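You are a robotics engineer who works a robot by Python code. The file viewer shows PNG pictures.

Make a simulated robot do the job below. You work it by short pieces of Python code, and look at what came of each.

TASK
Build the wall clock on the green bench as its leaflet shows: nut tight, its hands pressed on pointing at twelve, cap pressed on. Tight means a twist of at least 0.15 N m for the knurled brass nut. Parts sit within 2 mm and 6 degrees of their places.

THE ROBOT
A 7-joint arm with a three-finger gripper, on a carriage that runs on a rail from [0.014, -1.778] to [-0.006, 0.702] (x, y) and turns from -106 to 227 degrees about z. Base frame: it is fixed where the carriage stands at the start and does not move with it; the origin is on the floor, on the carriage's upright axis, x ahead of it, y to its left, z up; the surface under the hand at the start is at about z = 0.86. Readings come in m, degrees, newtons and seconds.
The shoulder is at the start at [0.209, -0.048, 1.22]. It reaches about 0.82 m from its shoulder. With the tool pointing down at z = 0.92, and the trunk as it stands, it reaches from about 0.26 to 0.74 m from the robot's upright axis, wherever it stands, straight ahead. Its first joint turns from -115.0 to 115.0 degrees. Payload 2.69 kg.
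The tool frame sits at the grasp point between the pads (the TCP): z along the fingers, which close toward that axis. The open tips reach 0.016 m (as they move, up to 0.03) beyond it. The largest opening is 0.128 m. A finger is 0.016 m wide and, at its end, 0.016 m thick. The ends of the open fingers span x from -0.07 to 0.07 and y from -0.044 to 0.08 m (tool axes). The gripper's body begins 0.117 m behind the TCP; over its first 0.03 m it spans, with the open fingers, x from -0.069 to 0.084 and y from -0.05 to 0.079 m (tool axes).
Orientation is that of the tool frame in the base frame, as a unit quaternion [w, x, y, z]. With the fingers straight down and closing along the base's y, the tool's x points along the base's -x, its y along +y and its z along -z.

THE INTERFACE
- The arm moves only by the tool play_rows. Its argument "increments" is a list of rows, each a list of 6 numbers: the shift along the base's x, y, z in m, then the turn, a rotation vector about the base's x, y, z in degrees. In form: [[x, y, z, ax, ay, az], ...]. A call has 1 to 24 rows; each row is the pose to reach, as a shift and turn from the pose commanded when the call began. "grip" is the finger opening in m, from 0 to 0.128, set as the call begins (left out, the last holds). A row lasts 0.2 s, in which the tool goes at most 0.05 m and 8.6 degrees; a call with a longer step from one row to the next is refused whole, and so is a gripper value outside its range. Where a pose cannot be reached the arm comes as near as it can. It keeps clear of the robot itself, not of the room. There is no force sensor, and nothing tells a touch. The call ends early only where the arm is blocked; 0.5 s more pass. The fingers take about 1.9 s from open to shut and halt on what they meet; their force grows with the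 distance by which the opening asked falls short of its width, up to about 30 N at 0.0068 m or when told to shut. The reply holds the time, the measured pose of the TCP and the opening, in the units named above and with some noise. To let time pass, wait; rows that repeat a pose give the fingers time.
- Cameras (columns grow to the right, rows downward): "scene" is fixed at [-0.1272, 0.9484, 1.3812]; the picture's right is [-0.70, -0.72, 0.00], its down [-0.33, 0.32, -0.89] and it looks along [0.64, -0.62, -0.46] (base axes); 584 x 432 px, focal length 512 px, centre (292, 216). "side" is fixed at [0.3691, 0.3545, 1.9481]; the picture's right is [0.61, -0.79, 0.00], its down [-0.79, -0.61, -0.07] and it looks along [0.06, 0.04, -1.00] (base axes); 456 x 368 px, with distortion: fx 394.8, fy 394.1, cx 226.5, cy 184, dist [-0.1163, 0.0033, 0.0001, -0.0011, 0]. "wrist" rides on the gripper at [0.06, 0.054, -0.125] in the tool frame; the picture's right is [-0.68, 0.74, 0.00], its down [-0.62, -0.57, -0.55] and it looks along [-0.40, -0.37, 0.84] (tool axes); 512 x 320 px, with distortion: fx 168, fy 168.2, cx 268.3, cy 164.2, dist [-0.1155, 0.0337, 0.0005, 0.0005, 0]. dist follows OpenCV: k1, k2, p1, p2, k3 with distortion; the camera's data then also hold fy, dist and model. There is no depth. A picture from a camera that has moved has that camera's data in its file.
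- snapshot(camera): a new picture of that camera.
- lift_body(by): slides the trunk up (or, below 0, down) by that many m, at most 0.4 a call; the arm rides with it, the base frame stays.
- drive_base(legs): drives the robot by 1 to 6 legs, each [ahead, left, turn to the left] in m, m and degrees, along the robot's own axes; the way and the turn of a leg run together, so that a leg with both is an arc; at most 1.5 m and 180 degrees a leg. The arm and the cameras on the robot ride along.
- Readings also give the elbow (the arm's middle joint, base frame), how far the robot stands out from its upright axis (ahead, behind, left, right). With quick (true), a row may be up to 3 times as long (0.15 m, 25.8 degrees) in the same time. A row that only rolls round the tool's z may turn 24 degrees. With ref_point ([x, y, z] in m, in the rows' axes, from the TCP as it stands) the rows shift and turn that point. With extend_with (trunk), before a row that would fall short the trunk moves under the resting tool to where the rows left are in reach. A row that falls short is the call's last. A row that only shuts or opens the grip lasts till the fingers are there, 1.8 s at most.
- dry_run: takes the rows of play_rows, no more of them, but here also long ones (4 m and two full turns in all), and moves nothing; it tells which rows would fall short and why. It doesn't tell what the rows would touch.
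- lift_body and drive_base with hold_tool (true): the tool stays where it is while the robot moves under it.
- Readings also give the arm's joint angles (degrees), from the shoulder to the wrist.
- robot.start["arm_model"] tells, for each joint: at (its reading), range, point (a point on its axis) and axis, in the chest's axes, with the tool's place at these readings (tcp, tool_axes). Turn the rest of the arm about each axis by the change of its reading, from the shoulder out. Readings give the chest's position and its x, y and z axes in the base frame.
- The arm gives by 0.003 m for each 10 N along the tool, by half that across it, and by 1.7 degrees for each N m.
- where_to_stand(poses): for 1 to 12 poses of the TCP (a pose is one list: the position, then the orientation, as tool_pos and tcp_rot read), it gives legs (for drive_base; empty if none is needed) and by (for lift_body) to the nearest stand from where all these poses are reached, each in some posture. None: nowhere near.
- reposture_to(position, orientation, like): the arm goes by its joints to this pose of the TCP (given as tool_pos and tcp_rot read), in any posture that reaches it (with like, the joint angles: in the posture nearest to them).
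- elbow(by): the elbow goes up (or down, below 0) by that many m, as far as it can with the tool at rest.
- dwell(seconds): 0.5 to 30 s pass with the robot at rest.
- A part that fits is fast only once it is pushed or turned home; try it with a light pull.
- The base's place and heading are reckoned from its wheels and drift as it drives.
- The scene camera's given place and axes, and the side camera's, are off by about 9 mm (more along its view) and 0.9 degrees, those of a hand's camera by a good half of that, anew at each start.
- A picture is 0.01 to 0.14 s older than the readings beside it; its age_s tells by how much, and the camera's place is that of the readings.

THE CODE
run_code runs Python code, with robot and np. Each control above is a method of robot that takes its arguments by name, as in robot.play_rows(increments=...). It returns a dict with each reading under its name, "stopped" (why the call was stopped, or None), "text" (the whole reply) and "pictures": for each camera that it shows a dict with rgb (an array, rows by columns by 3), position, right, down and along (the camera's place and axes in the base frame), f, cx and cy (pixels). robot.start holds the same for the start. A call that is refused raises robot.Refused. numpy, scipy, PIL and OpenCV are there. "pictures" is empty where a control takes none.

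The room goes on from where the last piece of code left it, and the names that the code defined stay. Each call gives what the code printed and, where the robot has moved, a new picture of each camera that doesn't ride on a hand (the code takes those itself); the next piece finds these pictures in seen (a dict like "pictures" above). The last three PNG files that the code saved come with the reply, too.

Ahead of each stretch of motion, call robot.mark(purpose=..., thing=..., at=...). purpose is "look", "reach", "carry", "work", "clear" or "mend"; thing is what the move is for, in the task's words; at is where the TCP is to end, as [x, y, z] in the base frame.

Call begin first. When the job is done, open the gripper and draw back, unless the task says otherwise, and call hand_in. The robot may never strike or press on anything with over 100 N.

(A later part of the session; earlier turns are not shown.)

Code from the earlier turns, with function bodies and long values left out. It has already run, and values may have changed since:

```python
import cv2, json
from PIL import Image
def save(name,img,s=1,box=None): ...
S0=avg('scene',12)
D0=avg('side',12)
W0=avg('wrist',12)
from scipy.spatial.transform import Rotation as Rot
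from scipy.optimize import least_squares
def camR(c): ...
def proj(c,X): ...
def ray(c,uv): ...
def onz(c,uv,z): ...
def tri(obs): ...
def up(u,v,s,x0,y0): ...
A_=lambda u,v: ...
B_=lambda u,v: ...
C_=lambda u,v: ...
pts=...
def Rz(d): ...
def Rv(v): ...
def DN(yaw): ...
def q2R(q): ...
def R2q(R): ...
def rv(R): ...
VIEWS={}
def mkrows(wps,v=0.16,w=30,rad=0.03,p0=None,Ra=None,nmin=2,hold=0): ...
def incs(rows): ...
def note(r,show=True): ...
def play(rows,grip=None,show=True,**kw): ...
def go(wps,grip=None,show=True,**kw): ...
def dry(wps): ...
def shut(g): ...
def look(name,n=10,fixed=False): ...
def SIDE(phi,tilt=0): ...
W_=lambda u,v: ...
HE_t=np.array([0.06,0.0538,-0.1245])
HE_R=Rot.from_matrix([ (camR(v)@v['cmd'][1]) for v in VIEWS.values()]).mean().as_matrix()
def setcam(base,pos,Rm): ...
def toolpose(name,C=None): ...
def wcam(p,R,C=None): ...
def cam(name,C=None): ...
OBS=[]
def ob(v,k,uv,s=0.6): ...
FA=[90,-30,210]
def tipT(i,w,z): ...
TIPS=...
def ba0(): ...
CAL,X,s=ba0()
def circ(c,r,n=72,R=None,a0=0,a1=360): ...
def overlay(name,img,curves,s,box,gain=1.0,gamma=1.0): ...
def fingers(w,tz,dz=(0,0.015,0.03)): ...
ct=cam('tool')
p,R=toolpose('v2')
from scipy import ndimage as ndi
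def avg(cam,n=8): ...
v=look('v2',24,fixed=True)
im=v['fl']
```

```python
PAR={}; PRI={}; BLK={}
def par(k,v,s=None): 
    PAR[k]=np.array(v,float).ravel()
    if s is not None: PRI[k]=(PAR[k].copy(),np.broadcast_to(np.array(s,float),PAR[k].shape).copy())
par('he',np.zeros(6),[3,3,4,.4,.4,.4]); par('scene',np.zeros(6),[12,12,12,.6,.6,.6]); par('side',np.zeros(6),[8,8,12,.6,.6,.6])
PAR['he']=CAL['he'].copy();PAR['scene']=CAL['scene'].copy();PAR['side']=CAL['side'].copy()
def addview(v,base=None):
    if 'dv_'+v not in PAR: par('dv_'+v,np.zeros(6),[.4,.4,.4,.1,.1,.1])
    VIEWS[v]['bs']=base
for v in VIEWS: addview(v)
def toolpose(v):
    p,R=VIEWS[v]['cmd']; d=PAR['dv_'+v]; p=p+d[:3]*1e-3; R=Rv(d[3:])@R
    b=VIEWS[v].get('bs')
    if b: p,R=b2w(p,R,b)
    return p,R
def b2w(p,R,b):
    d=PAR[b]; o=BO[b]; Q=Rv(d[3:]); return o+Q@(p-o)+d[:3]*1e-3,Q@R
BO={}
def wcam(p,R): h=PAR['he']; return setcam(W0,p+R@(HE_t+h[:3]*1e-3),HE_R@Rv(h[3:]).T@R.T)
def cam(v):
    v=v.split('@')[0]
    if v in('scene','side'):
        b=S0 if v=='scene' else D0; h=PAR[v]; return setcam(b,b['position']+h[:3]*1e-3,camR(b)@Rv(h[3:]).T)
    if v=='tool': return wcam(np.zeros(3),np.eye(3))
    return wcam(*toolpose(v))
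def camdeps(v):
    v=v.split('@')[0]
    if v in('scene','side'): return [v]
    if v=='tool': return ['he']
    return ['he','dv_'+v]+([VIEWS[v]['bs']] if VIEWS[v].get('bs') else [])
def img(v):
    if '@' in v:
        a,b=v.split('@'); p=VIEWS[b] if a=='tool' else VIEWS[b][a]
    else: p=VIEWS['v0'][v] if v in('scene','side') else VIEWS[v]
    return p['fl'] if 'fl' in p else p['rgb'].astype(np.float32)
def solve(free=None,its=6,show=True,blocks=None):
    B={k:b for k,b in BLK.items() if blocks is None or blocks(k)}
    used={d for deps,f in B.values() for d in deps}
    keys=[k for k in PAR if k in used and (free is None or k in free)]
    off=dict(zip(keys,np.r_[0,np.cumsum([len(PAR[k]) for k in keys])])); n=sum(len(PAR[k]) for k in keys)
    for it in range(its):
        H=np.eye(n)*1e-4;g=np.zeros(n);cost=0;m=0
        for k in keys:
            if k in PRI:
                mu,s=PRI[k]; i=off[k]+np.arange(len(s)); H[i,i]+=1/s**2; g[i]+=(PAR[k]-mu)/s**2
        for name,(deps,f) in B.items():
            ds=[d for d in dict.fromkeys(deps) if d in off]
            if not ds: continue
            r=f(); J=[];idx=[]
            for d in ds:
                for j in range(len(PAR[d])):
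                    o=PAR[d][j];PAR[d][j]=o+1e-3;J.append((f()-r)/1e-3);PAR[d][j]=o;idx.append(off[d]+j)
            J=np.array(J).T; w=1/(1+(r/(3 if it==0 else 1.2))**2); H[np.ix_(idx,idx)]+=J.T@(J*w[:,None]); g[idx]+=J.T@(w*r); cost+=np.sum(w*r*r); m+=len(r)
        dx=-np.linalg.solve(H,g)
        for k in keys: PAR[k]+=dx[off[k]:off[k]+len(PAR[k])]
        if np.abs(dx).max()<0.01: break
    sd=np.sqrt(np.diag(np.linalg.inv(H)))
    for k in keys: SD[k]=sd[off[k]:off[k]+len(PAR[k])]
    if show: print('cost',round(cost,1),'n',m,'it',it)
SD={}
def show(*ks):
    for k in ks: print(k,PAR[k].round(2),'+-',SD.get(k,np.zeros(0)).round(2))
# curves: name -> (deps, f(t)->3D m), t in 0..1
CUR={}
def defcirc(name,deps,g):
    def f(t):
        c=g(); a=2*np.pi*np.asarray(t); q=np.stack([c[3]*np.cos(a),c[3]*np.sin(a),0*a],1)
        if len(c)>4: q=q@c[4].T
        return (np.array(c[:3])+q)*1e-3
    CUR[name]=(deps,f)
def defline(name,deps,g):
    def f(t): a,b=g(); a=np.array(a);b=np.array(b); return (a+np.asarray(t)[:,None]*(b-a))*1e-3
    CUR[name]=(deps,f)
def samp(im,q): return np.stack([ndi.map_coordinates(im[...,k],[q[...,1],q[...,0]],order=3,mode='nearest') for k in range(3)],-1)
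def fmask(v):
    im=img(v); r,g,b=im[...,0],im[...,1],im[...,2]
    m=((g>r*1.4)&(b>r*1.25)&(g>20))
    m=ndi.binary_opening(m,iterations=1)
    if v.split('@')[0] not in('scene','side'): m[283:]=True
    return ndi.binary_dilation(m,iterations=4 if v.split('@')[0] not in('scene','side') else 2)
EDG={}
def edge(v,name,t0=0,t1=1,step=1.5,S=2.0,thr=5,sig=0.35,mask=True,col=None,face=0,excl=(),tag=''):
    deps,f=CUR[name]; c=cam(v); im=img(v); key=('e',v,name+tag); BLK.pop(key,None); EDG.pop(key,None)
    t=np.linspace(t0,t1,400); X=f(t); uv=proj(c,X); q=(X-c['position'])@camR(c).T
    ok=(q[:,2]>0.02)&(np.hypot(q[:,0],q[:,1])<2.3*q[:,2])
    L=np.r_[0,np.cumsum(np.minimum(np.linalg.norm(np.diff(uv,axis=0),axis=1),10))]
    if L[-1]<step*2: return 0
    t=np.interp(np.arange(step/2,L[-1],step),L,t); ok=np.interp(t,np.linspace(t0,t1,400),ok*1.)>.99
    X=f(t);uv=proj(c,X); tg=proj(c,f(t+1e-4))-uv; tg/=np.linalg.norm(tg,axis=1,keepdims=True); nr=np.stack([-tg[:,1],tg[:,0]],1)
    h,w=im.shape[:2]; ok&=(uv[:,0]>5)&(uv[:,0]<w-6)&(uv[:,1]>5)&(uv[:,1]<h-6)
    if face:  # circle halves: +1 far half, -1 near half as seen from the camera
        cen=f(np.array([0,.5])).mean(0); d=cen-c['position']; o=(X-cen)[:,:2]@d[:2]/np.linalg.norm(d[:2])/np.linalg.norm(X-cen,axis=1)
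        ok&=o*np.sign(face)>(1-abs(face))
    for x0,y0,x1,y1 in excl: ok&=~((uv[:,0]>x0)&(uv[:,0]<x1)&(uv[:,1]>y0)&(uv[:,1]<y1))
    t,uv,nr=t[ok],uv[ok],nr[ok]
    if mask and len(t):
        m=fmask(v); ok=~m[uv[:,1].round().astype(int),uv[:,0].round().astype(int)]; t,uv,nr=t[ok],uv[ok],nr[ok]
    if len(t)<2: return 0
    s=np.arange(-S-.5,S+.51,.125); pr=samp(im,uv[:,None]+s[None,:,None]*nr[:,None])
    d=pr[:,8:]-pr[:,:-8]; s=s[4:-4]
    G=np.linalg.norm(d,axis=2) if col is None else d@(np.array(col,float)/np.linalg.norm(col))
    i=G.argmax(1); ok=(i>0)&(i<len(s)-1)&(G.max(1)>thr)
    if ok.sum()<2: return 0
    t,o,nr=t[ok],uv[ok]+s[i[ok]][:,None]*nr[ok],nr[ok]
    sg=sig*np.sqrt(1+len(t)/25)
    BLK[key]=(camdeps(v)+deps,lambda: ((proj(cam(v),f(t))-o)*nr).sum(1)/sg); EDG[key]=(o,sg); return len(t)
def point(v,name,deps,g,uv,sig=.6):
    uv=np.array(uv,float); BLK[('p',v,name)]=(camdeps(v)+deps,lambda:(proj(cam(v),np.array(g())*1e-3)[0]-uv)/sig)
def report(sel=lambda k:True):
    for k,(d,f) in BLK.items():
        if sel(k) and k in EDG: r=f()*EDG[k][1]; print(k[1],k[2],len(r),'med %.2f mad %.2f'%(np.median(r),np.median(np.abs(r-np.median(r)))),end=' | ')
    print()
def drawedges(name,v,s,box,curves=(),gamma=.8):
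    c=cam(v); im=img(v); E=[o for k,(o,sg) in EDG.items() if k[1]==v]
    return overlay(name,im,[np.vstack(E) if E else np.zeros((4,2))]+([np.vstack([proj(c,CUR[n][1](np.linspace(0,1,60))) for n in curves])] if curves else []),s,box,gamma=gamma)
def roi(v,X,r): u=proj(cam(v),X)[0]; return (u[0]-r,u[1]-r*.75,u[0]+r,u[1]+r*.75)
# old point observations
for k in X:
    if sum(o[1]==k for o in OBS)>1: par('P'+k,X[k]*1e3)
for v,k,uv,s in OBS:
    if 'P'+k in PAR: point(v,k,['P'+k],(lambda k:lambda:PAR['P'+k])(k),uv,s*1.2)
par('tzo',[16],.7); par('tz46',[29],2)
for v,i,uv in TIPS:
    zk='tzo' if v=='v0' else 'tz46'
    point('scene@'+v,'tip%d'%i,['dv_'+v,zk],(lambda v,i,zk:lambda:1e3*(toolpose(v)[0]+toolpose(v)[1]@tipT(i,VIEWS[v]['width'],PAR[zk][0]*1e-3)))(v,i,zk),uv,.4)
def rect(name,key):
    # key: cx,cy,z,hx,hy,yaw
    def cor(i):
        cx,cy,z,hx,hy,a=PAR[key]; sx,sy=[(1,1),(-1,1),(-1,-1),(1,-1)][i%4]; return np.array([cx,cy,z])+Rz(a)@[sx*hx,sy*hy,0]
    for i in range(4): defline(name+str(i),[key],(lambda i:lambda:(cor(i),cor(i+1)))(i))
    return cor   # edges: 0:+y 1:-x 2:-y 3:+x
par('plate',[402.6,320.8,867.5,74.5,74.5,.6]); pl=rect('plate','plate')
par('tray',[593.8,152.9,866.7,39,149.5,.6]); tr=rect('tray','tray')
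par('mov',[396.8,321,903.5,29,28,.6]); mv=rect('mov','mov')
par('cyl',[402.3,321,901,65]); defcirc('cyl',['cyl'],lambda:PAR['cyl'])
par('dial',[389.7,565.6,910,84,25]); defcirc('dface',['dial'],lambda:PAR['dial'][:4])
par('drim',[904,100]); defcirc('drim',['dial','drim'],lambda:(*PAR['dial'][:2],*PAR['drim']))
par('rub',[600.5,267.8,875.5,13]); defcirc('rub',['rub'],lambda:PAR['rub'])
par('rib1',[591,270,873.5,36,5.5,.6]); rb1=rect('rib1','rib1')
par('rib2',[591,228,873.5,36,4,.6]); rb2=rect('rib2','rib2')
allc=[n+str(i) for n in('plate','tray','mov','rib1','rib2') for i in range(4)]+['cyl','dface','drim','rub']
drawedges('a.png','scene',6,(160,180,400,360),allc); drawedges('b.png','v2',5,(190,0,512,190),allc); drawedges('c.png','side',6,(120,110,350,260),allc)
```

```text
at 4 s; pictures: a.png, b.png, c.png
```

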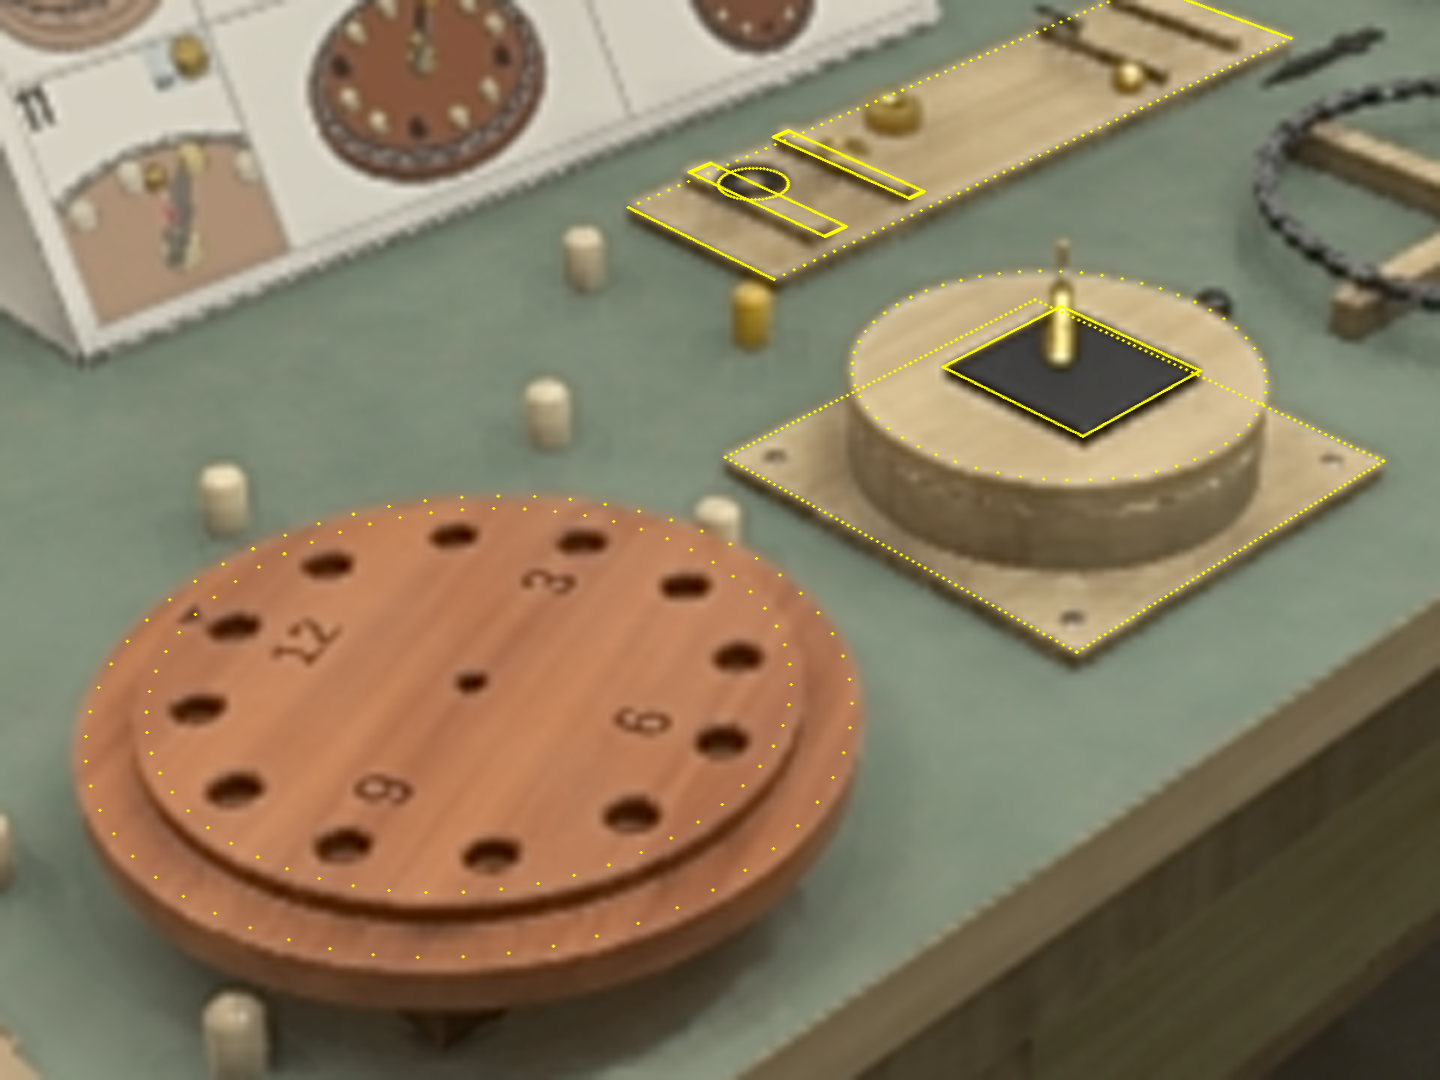

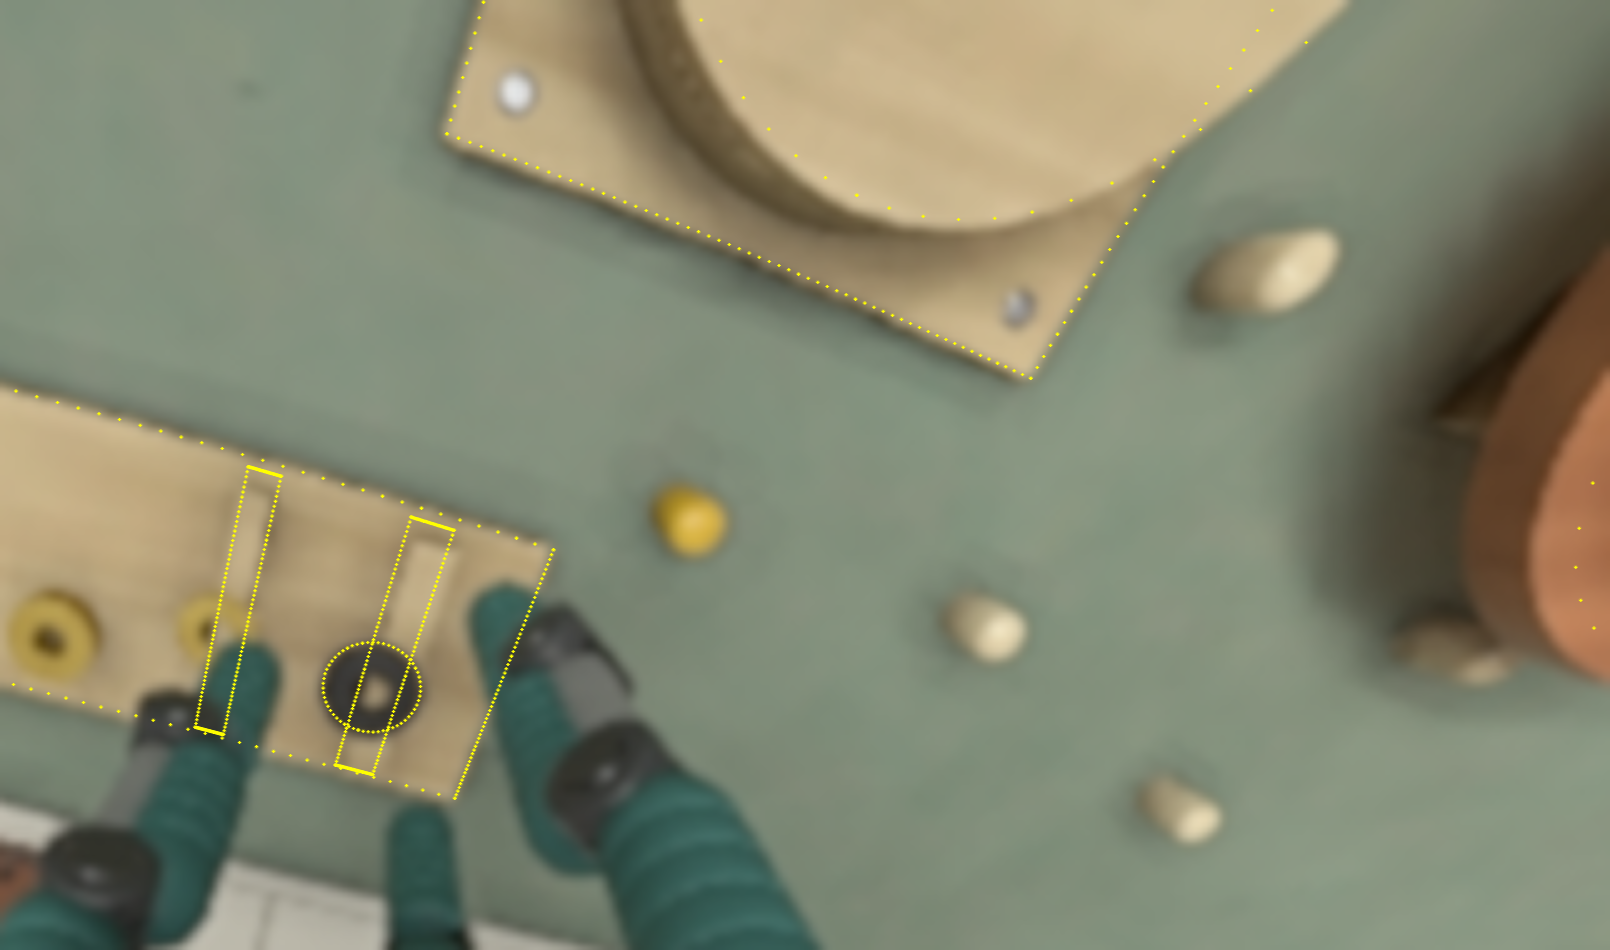

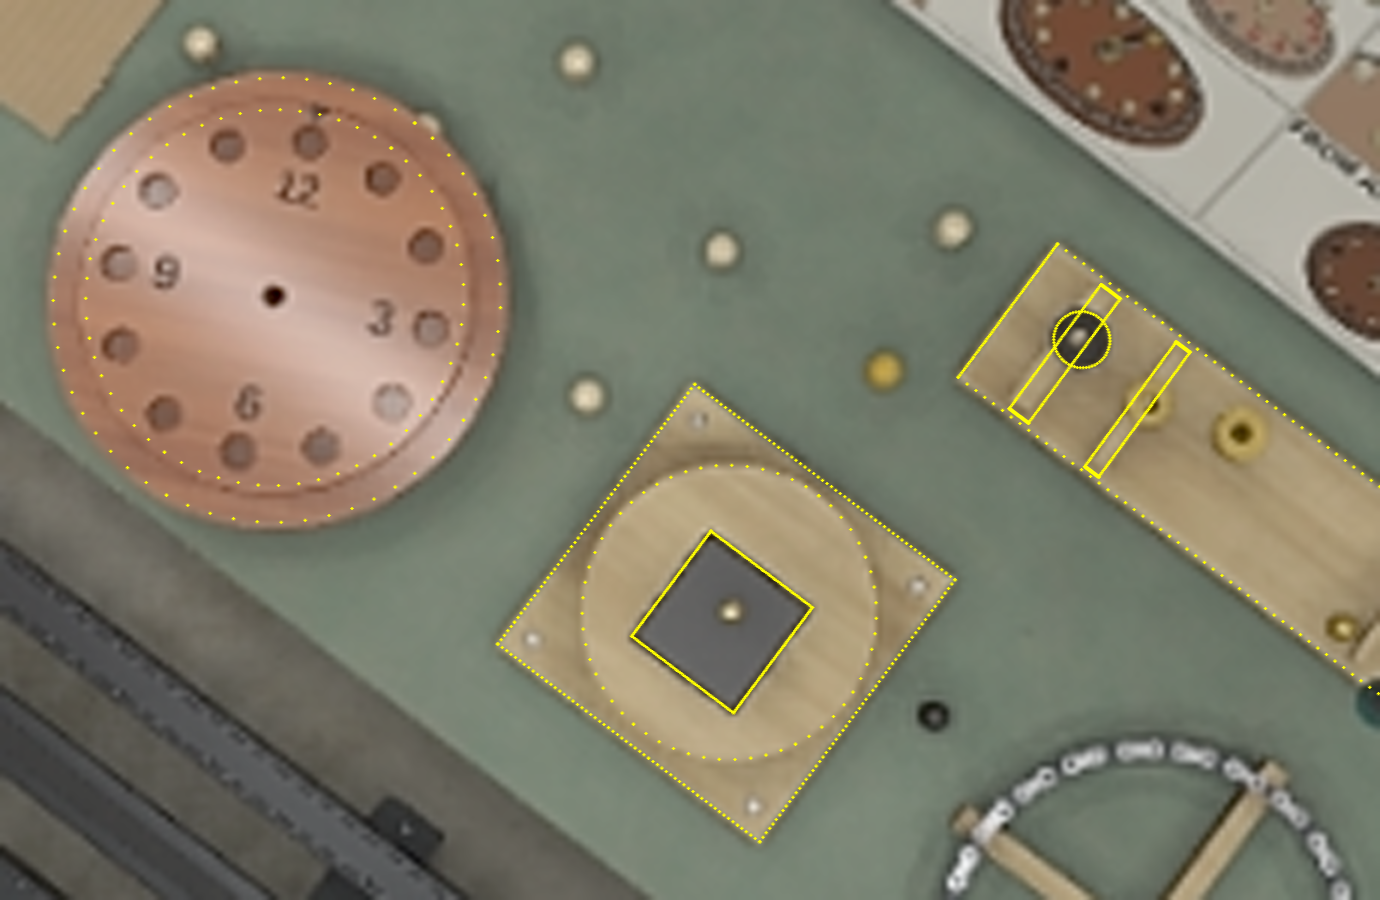

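```python
PAR['dial'][3]=87.5; PAR['drim'][:]=[904,103.5]; PAR['cyl'][2:]=[900.5,66]; PAR['rib1'][:]=[593,270.5,873,32,5.5,.6]; PAR['rib2'][:]=[593,228.5,873,32,3.8,.6]
par('dh',[71.2,7.2,4.3],[2,1,1])
def dhole(i,key='dial'):
    d=PAR[key]; a=np.radians(d[4]-30*i); return (d[0]+PAR['dh'][0]*np.cos(a),d[1]+PAR['dh'][0]*np.sin(a),d[2],PAR['dh'][1])
for i in range(12): defcirc('dh%d'%i,['dial','dh'],(lambda i:lambda:dhole(i))(i))
defcirc('dhc',['dial','dh'],lambda:(*PAR['dial'][:3],PAR['dh'][2]))
PAR['dial'][4]=25.8
# finger model: centre offset, radial and lateral half-size, tip rounding
par('fing',[7.5,7.2,7.2,1.0,0.0],[1,1,1,1,.03])
def fpts(i,w,tzk,ang,z):
    c,a,b,e,tp=PAR['fing']; u=np.array([np.cos(np.radians(FA[i])),np.sin(np.radians(FA[i])),0]); l=np.array([-u[1],u[0],0])
    z=np.asarray(z,float)[...,None]; ang=np.asarray(ang,float)[...,None]
    return (u*(w*500+c+a*np.cos(ang))+l*(b+tp*z)*np.sin(ang)+np.array([0,0,1.])*(PAR[tzk][0]-z))*1e-3
def fsil(i,w,tzk,cpos):
    an=np.linspace(0,2*np.pi,720); P=fpts(i,w,tzk,an,8+0*an); d=P[:,:2]-cpos[:2]; m=d.mean(0); s=np.arctan2(m[0]*d[:,1]-m[1]*d[:,0],d@m)
    return an[s.argmin()],an[s.argmax()],an[(d@m).argmax()]
def addfingers(v,tzk,which=(0,1,2),wrist=True,scene=True):
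    w=VIEWS[v]['width']
    for vv in (['tool@'+v] if wrist else [])+(['scene@'+v] if scene else []):
        ist=vv.startswith('tool'); p,R=toolpose(v); cp=cam(vv)['position']; cp=cp if ist else R.T@(cp-p)
        for i in which:
            a0,a1,af=fsil(i,w,tzk,cp)
            def wrap(f,ist=ist,v=v):
                if ist: return f
                return lambda t:(lambda pr:pr[0]+f(t)@pr[1].T)(toolpose(v))
            deps=['fing',tzk]+([] if ist else ['dv_'+v])
            for j,a in enumerate((a0,a1)):
                n='f%d_%d%s'%(i,j,vv); CUR[n]=(deps,wrap((lambda i,a:lambda t:fpts(i,w,tzk,a+0*np.asarray(t),4+14*np.asarray(t)))(i,a)))
                edge(vv,n,mask=False,step=1.2,thr=8,S=1.8)
            n='f%d_t%s'%(i,vv); CUR[n]=(deps,wrap((lambda i,af,ist:lambda t:fpts(i,w,tzk,af+(np.asarray(t)-.5)*1.6,0*np.asarray(t)+PAR['fing'][3]))(i,af if ist else af+np.pi,ist)))
            edge(vv,n,mask=False,step=1.2,thr=8,S=2)
RD=(-1,0,0)
def static_edges(v,S=2.5,dial=True,cyl=True,mov=True):
    for i in range(4):
        if v in('scene',): 
            if i<2: edge(v,'plate%d'%i,.05,.95,col=RD,S=S)
        elif v=='side': edge(v,'plate%d'%i,.05,.95,col=RD,S=S)
        edge(v,'tray%d'%i,.03,.97,col=RD,S=S,step=2)
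        if mov and not(v=='scene' and i<2): edge(v,'mov%d'%i,.12,.88,col=(1,1,1),S=S,thr=12)
    if cyl: edge(v,'cyl',col=RD,S=S,thr=4)
    if dial:
        edge(v,'drim',col=RD,S=S)
def dialholes(v,S=1.5):
    for i in list(range(12))+['c']: edge(v,'dh%s'%i,col=(1,.7,.5),S=S,step=1.2)
for rep in range(3):
    S=3.5 if rep==0 else 2
    for v in('scene','side','v0','v1','v2'):
        static_edges(v,S); edge(v,'rub',col=(1,1,1),step=1.2,S=1.5,face=1 if v=='scene' else 0)
    for v in('v0','v1','v2'):
        edge(v,'plate3',.05,.95,col=RD,S=S); edge(v,'plate0',.72 if v=='xx' else .02,.25,col=RD,S=S); edge(v,'plate2',.75,.98,col=RD,S=S)
    dialholes('scene');dialholes('side'); edge('scene','dface',col=RD,face=-.8,S=S-.5,thr=15)
    if rep==0: BLK[('t','x')]=(['mov'],lambda:(PAR['mov'][3:5]-28)/1.5)
    addfingers('v0','tzo');addfingers('v2','tz46');addfingers('v1','tz46')
    for k in [k for k in BLK if k[0]=='p' and k[2].startswith('tip')]: BLK.pop(k)
    solve()
show('he','scene','side','dv_v0','dv_v1','dv_v2','fing','tzo','tz46','plate','tray','mov','cyl','dial','dh','drim','rub'); report(lambda k:not k[2].startswith('dh') if len(k)>2 else False)
drawedges('a.png','v2',3,(0,0,512,320),allc); drawedges('b.png','tool@v2',10,(205,100,335,200)); drawedges('c.png','scene@v2',16,(262,165,322,225))
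```

```text
cost 484.6 n 3290 it 5
cost 425.4 n 3334 it 5
cost 429.4 n 3338 it 5
he [-3.05 -0.32 -8.47  0.07 -0.04  0.13] +- [0.27 0.25 1.2  0.08 0.08 0.07]
scene [-17.13  12.5   12.44  -0.     0.05   0.38] +- [1.75 1.74 1.66 0.05 0.06 0.09]
side [ 2.36  2.81  2.42 -0.37 -0.41 -0.3 ] +- [3.88 3.18 2.01 0.17 0.21 0.09]
dv_v0 [ 0.2   0.34  0.21  0.03 -0.06  0.03] +- [0.34 0.35 0.35 0.07 0.07 0.07]
dv_v1 [ 0.04 -0.06 -0.3  -0.12 -0.06 -0.02] +- [0.28 0.28 0.27 0.06 0.07 0.06]
dv_v2 [-0.22 -0.3   0.08  0.02  0.07 -0.03] +- [0.3  0.3  0.31 0.07 0.08 0.06]
fing [8.13 7.62 7.17 0.36 0.02] +- [0.09 0.06 0.15 0.96 0.01]
tzo [16.22] +- [0.65]
tz46 [29.77] +- [0.77]
plate [402.7  320.35 867.58  75.12  75.01   0.67] +- [0.42 0.45 1.28 0.18 0.16 0.12]
tray [594.38 151.87 866.94  40.   150.1    0.5 ] +- [0.43 0.39 1.29 0.1  0.3  0.09]
mov [397.   320.06 903.35  30.46  29.45   0.64] +- [0.45 0.52 1.28 0.2  0.23 0.39]
cyl [402.85 320.23 900.17  66.04] +- [0.42 0.44 1.26 0.16]
dial [390.66 565.21 910.17  88.02  25.48] +- [0.65 0.74 1.27 0.23 0.11]
dh [71.05  7.21  4.16] +- [0.15 0.06 0.22]
drim [902.52 103.04] +- [1.28 0.22]
rub [601.07 267.27 877.28  13.57] +- [0.44 0.35 1.33 0.11]
scene plate0 41 med 0.01 mad 0.12 | scene tray0 13 med 0.00 mad 0.00 | scene plate1 36 med -0.13 mad 0.12 | scene tray1 45 med -0.13 mad 0.00 | scene tray2 12 med -0.07 mad 0.06 | scene mov2 14 med -0.13 mad 0.00 | scene tray3 41 med -0.12 mad 0.13 | scene mov3 12 med 0.12 mad 0.00 | scene cyl 113 med 0.00 mad 0.12 | scene drim 223 med -0.00 mad 0.13 | scene rub 11 med 0.11 mad 0.02 | side plate0 33 med 0.13 mad 0.12 | side tray0 13 med 0.00 mad 0.00 | side mov0 12 med -0.02 mad 0.12 | side plate1 33 med 0.12 mad 0.00 | side tray1 47 med 0.13 mad 0.00 | side mov1 11 med 0.00 mad 0.00 | side plate2 32 med 0.00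 mad 0.00 | side tray2 7 med 0.00 mad 0.00 | side mov2 12 med 0.13 mad 0.12 | side plate3 28 med 0.13 mad 0.00 | side tray3 50 med 0.12 mad 0.00 | side mov3 11 med 0.00 mad 0.00 | side cyl 101 med 0.14 mad 0.12 | side drim 160 med -0.00 mad 0.12 | side rub 26 med -0.12 mad 0.12 | v0 tray0 14 med -0.13 mad 0.06 | v0 tray1 54 med -0.12 mad 0.12 | v0 tray2 12 med 0.01 mad 0.00 | v0 tray3 37 med 0.00 mad 0.12 | v0 cyl 29 med -0.13 mad 0.12 | v0 rub 28 med 0.24 mad 0.11 | v1 tray0 17 med 0.01 mad 0.13 | v1 tray1 73 med 0.00 mad 0.13 | v1 tray2 18 med -0.06 mad 0.06 | v1 tray3 37 med 0.12 mad 0.13 | v1 mov3 23 med 0.00 mad 0.12 | v1 cyl 91 med -0.00 mad 0.13 | v1 drim 53 med 0.01 mad 0.12 | v1 rub 3 med -0.50 mad 0.00 | v2 tray0 11 med 0.03 mad 0.12 | v2 tray1 131 med -0.00 mad 0.12 | v2 tray2 43 med 0.00 mad 0.00 | v2 tray3 83 med -0.12 mad 0.12 | v2 cyl 105 med 0.01 mad 0.13 | v2 drim 38 med 0.01 mad 0.17 | v2 rub 51 med -0.01 mad 0.12 | v0 plate3 23 med -0.01 mad 0.12 | v0 plate2 10 med 0.07 mad 0.12 | v1 plate3 54 med -0.00 mad 0.12 | v1 plate0 18 med 0.00 mad 0.12 | v1 plate2 16 med -0.01 mad 0.25 | v2 plate3 76 med -0.00 mad 0.13 | v2 plate0 26 med -0.12 mad 0.00 | v2 plate2 13 med -0.01 mad 0.12 | scene dface 89 med -0.00 mad 0.12 | tool@v0 f0_0tool@v0 6 med 0.64 mad 0.19 | tool@v0 f0_1tool@v0 6 med -0.18 mad 0.19 | tool@v0 f0_ttool@v0 3 med 0.06 mad 0.37 | tool@v0 f1_0tool@v0 7 med 0.17 mad 0.00 | tool@v0 f1_1tool@v0 7 med 0.05 mad 0.12 | tool@v0 f2_0tool@v0 7 med 0.03 mad 0.13 | tool@v0 f2_1tool@v0 7 med 0.03 mad 0.12 | scene@v0 f0_0scene@v0 6 med 0.04 mad 0.06 | scene@v0 f0_1scene@v0 6 med -0.07 mad 0.06 | scene@v0 f0_tscene@v0 5 med 0.12 mad 0.00 | scene@v0 f1_0scene@v0 6 med -0.12 mad 0.06 | scene@v0 f1_1scene@v0 6 med 0.13 mad 0.06 | scene@v0 f1_tscene@v0 5 med -0.01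 mad 0.00 | scene@v0 f2_0scene@v0 6 med 0.67 mad 0.87 | scene@v0 f2_1scene@v0 6 med 0.06 mad 0.06 | scene@v0 f2_tscene@v0 4 med -0.13 mad 0.00 | tool@v2 f0_0tool@v2 2 med 0.92 mad 0.69 | tool@v2 f0_1tool@v2 5 med -0.01 mad 0.13 | tool@v2 f0_ttool@v2 4 med -0.55 mad 0.54 | tool@v2 f1_0tool@v2 5 med -0.06 mad 0.00 | tool@v2 f1_1tool@v2 5 med 0.07 mad 0.00 | tool@v2 f2_0tool@v2 6 med 0.08 mad 0.07 | tool@v2 f2_1tool@v2 6 med -0.60 mad 0.00 | scene@v2 f0_0scene@v2 5 med 0.17 mad 0.00 | scene@v2 f0_1scene@v2 5 med 0.18 mad 0.12 | scene@v2 f0_tscene@v2 3 med -0.14 mad 0.00 | scene@v2 f1_0scene@v2 3 med -0.07 mad 0.25 | scene@v2 f1_1scene@v2 5 med 0.06 mad 0.00 | scene@v2 f1_tscene@v2 4 med 0.06 mad 0.06 | scene@v2 f2_0scene@v2 5 med -0.09 mad 0.00 | scene@v2 f2_1scene@v2 5 med 0.16 mad 0.00 | scene@v2 f2_tscene@v2 4 med -0.38 mad 0.00 | tool@v1 f0_0tool@v1 3 med 0.73 mad 0.62 | tool@v1 f0_1tool@v1 5 med -0.01 mad 0.13 | tool@v1 f0_ttool@v1 5 med -1.34 mad 0.51 | tool@v1 f1_0tool@v1 5 med -0.06 mad 0.13 | tool@v1 f1_1tool@v1 5 med 0.19 mad 0.00 | tool@v1 f2_0tool@v1 6 med -0.23 mad 0.13 | tool@v1 f2_1tool@v1 6 med -0.10 mad 0.19 | scene@v1 f0_0scene@v1 5 med 0.04 mad 0.00 | scene@v1 f0_1scene@v1 5 med 0.17 mad 0.01 | scene@v1 f0_tscene@v1 4 med -0.02 mad 0.00 | scene@v1 f1_0scene@v1 5 med -0.06 mad 0.00 | scene@v1 f1_1scene@v1 5 med 0.06 mad 0.12 | scene@v1 f1_tscene@v1 4 med 0.05 mad 0.06 | scene@v1 f2_0scene@v1 5 med -0.22 mad 0.00 | scene@v1 f2_1scene@v1 5 med 0.04 mad 0.00 | scene@v1 f2_tscene@v1 4 med 0.06 mad 0.06 |
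at 4 s; pictures: a.png, b.png, c.png
```

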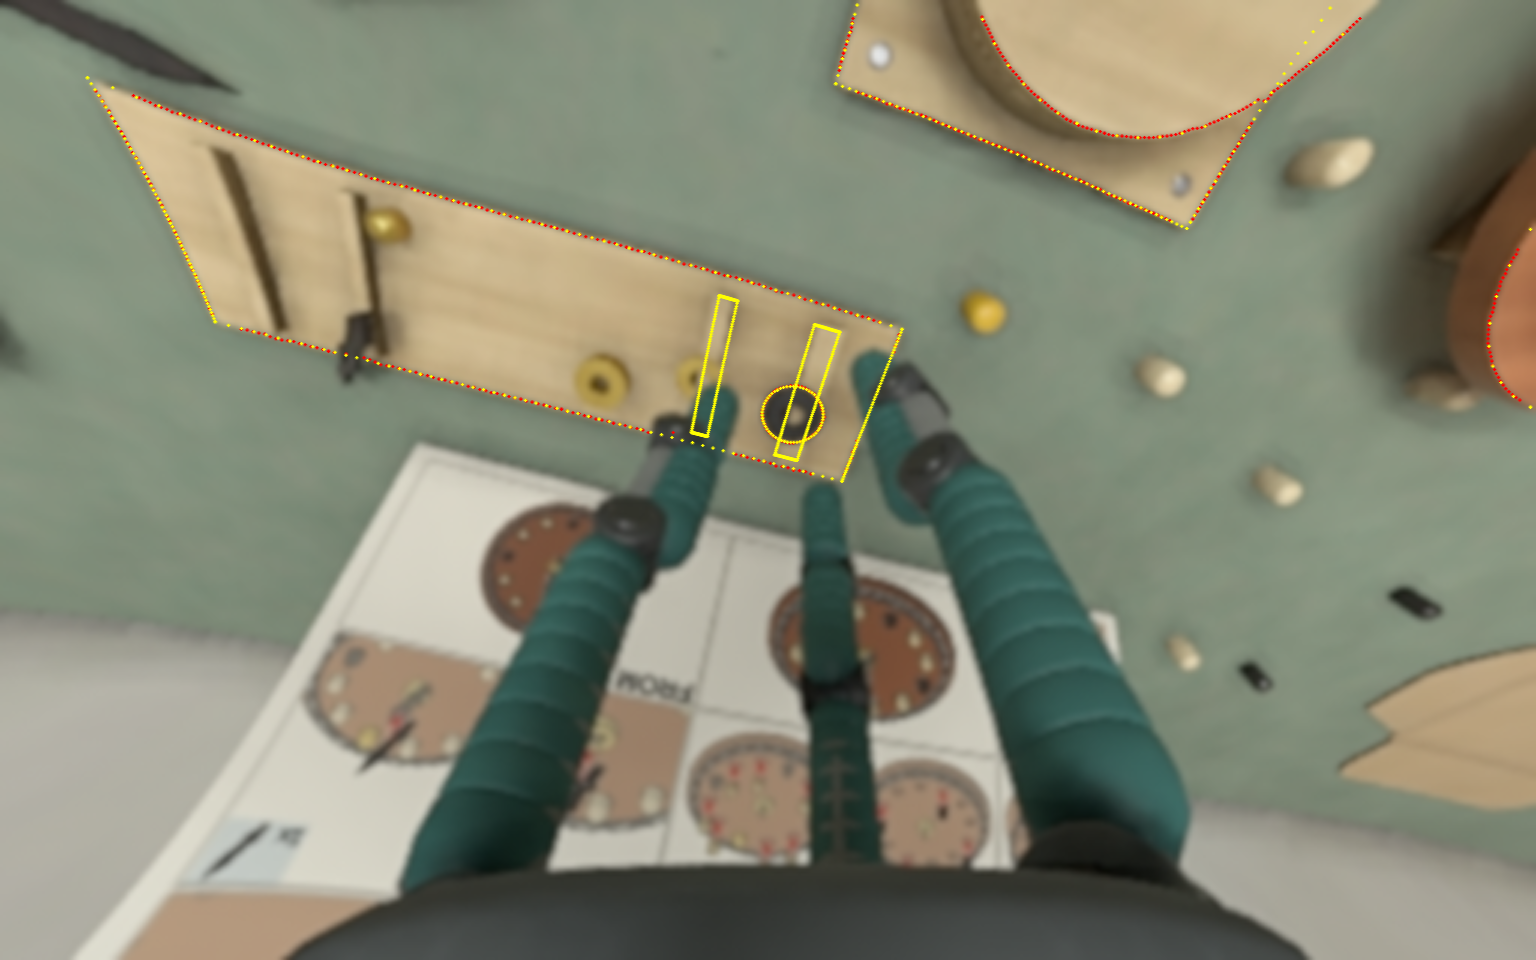

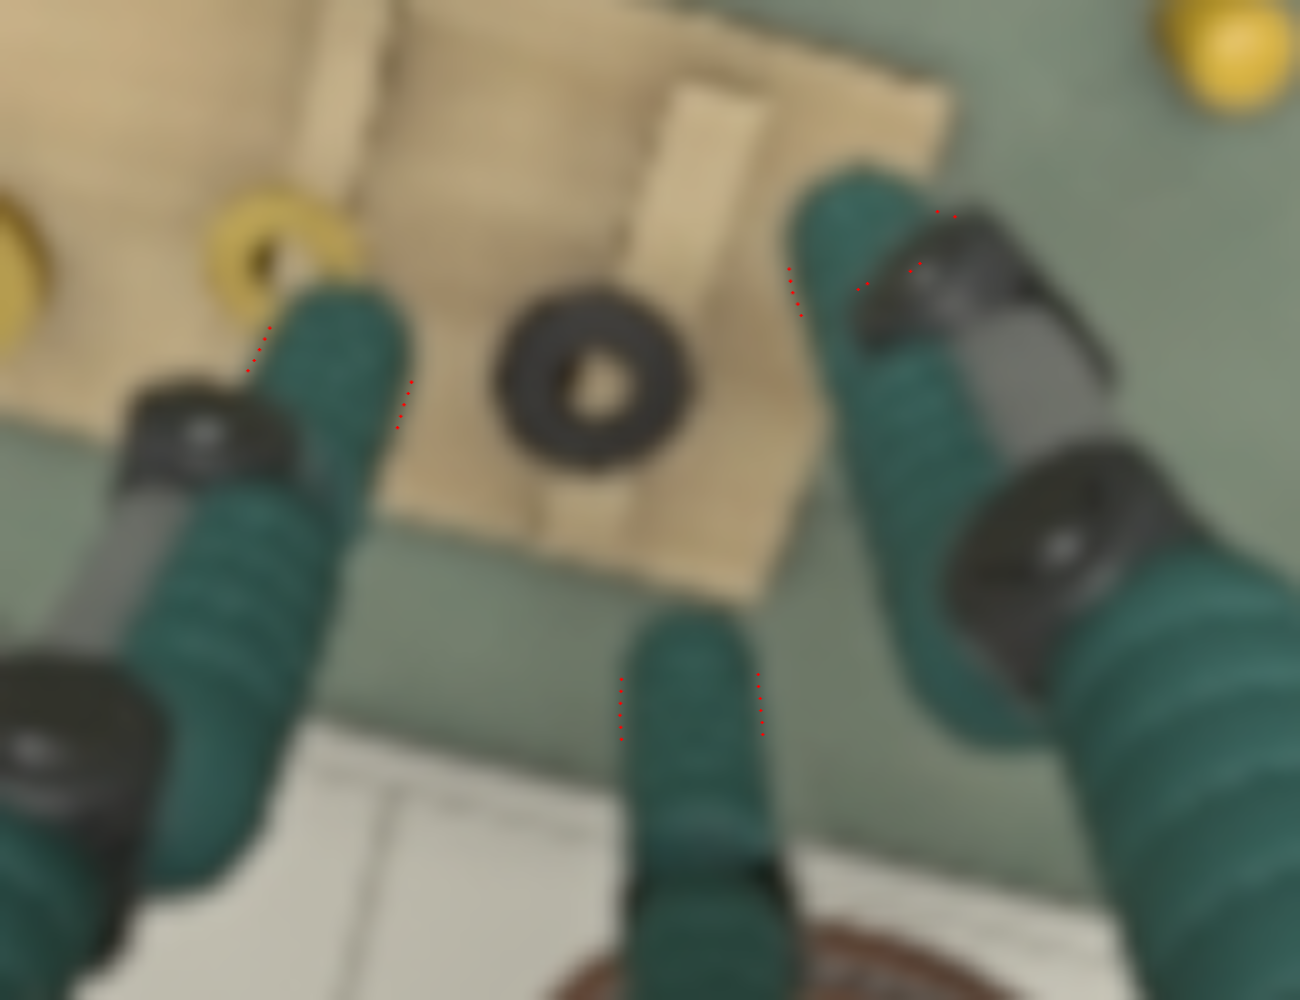

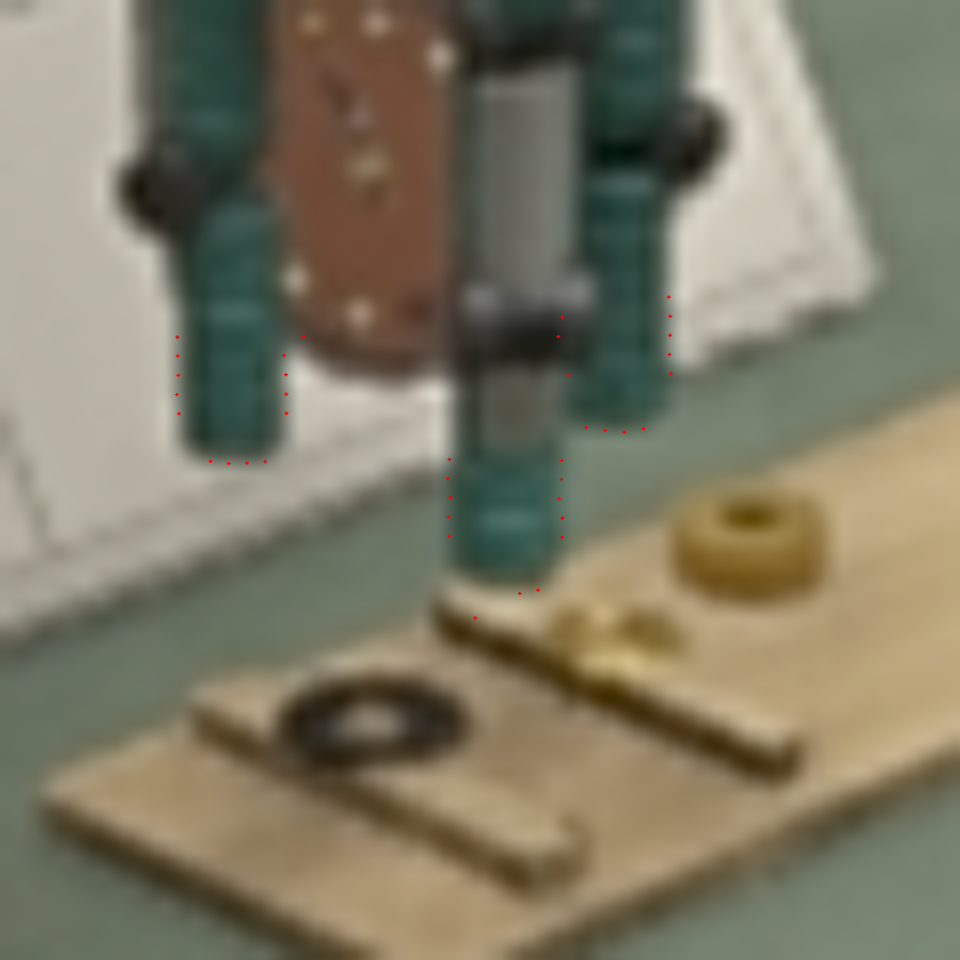

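```python
def addfingers(v,tzk,which=(0,1,2),wrist=True,scene=True):
    w=VIEWS[v]['width']
    for vv in (['tool@'+v] if wrist else [])+(['scene@'+v] if scene else []):
        ist=vv.startswith('tool'); p,R=toolpose(v); cp=cam(vv)['position']; cp=cp if ist else R.T@(cp-p)
        for i in which:
            a0,a1,af=fsil(i,w,tzk,cp)
            def wrap(f,ist=ist,v=v):
                if ist: return f
                return lambda t:(lambda pr:pr[0]+f(t)@pr[1].T)(toolpose(v))
            deps=['fing',tzk]+([] if ist else camdeps(v)[1:])
            for j,a in enumerate((a0,a1)):
                n='f%d_%d%s'%(i,j,vv); CUR[n]=(deps,wrap((lambda i,a:lambda t:fpts(i,w,tzk,a+0*np.asarray(t),4+14*np.asarray(t)))(i,a)))
                if ist and i==0 and j==0: BLK.pop(('e',vv,n),None); EDG.pop(('e',vv,n),None); continue
                edge(vv,n,mask=False,step=1.2,thr=8,S=1.8)
            n='f%d_t%s'%(i,vv); CUR[n]=(deps,wrap((lambda i,af,ist:lambda t:fpts(i,w,tzk,af+(np.asarray(t)-.5)*1.6,0*np.asarray(t)+(PAR['fing'][3]+PAR['fe'][0] if ist else 0.3)))(i,af+np.pi,ist)))
            CUR[n]=(deps+['fe'],CUR[n][1])
            edge(vv,n,mask=False,step=1.2,thr=8,S=2)
par('fe',[0],1)
par('rubb',[874.5]); defcirc('rubb',['rub','rubb'],lambda:(*PAR['rub'][:2],PAR['rubb'][0],PAR['rub'][3]))
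par('nut',[611,182.5,877,12,867]); defcirc('nut',['nut'],lambda:PAR['nut'][:4]); defcirc('nutb',['nut'],lambda:PAR['nut'][[0,1,4,3]])
par('bw',[596.5,224.5,876,11]); defcirc('bw',['bw'],lambda:PAR['bw'][:4])
PAR['rib1'][:]=[594,270,874.5,32,5.5,.5]; PAR['rib2'][:]=[594,228,874.5,32,3.8,.5]
BLK[('t','ribs')]=(['rib1','rib2','tray'],lambda:np.r_[(PAR['rib1'][[2,3,5]]-PAR['rib2'][[2,3,5]])/.05,(PAR['rib1'][5]-PAR['tray'][5])/.05])
YB=(0,0,1)
for rep in range(3):
    addfingers('v0','tzo');addfingers('v2','tz46');addfingers('v1','tz46')
    edge('scene','rubb',face=-.6,col=(1,1,1),step=1,S=1.5)
    edge('scene','rub',face=.8,col=(1,1,1),step=1,S=1.5)
    for v in('v0','v1','v2','side'):
        edge(v,'bw',col=(-.4,-.4,1),step=1,S=1.5,thr=2); edge(v,'nut',col=(-.3,-.3,1),step=1,S=1.5,thr=2,face=1 if v!='side' else 0)
    edge('scene','nut',col=(-.3,-.3,1),face=.6,step=1,S=1.5); edge('scene','nutb',col=(1,1,1),face=-.6,step=1,S=1.5)
    for rb in('rib1','rib2'):
        edge('scene',rb+'0',.68,.97,col=(-1,-1,-1),step=1,S=1.5); edge('scene',rb+'1',.2,.8,col=(-1,-1,-1),step=.7,S=1.5)
        for v in('v1','v2','side'):
            edge(v,rb+'0',.68,.95,col=(-1,-1,-1),step=1,S=1.8,thr=3);edge(v,rb+'2',.05,.32,col=(-1,-1,-1),step=1,S=1.8,thr=3);edge(v,rb+'1',.25,.75,col=(-1,-1,-1),step=.7,S=2,thr=3)
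    PRI['rib1']=(PAR['rib1'].copy(),np.array([1,9,9,1,9,9.])); PRI['rib2']=(PAR['rib2'].copy(),np.array([1,9,9,1,9,9.]))
    solve()
show('he','fing','fe','tzo','tz46','tray','rub','rubb','rib1','rib2','bw','nut','mov','cyl','dv_v2')
drawedges('a.png','scene',24,(272,190,322,222),['rub','rubb','bw','nut','nutb']+['rib%d%d'%(a,b) for a in(1,2) for b in range(4)]); drawedges('b.png','v2',12,(180,90,300,170),['rub','bw','nut']+['rib%d%d'%(a,b) for a in(1,2) for b in range(4)]); drawedges('c.png','tool@v2',10,(205,100,335,200))
```

```text
cost 521.8 n 3759 it 5
cost 516.7 n 3769 it 5
cost 519.9 n 3773 it 5
he [-3.01 -0.23 -8.3   0.06 -0.01  0.09] +- [0.25 0.25 0.77 0.08 0.08 0.05]
fing [8.08 7.52 7.33 1.3  0.01] +- [0.09 0.06 0.12 0.74 0.01]
fe [0.3] +- [0.74]
tzo [16.23] +- [0.65]
tz46 [29.56] +- [0.68]
tray [594.05 152.08 867.16  39.94 149.89   0.53] +- [0.39 0.39 0.83 0.1  0.29 0.08]
rub [600.68 267.31 877.45  13.55] +- [0.41 0.35 0.89 0.11]
rubb [876.78] +- [0.89]
rib1 [592.58 272.05 874.82  33.05   5.52   0.53] +- [0.54 0.33 0.84 0.53 0.09 0.1 ]
rib2 [593.33 226.82 874.82  33.05   3.59   0.54] +- [0.55 0.31 0.84 0.53 0.09 0.11]
bw [597.18 225.04 875.84  10.8 ] +- [0.6  0.34 1.45 0.12]
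nut [611.54 182.28 875.58  12.15 868.42] +- [0.54 0.42 1.03 0.23 0.94]
mov [396.87 319.96 903.52  30.42  29.41   0.67] +- [0.43 0.49 0.83 0.19 0.23 0.39]
cyl [402.69 320.1  900.3   65.95] +- [0.4  0.41 0.81 0.15]
dv_v2 [-0.3  -0.27  0.16  0.03  0.06 -0.05] +- [0.28 0.3  0.31 0.07 0.08 0.06]
at 4 s; pictures: a.png, b.png, c.png
```

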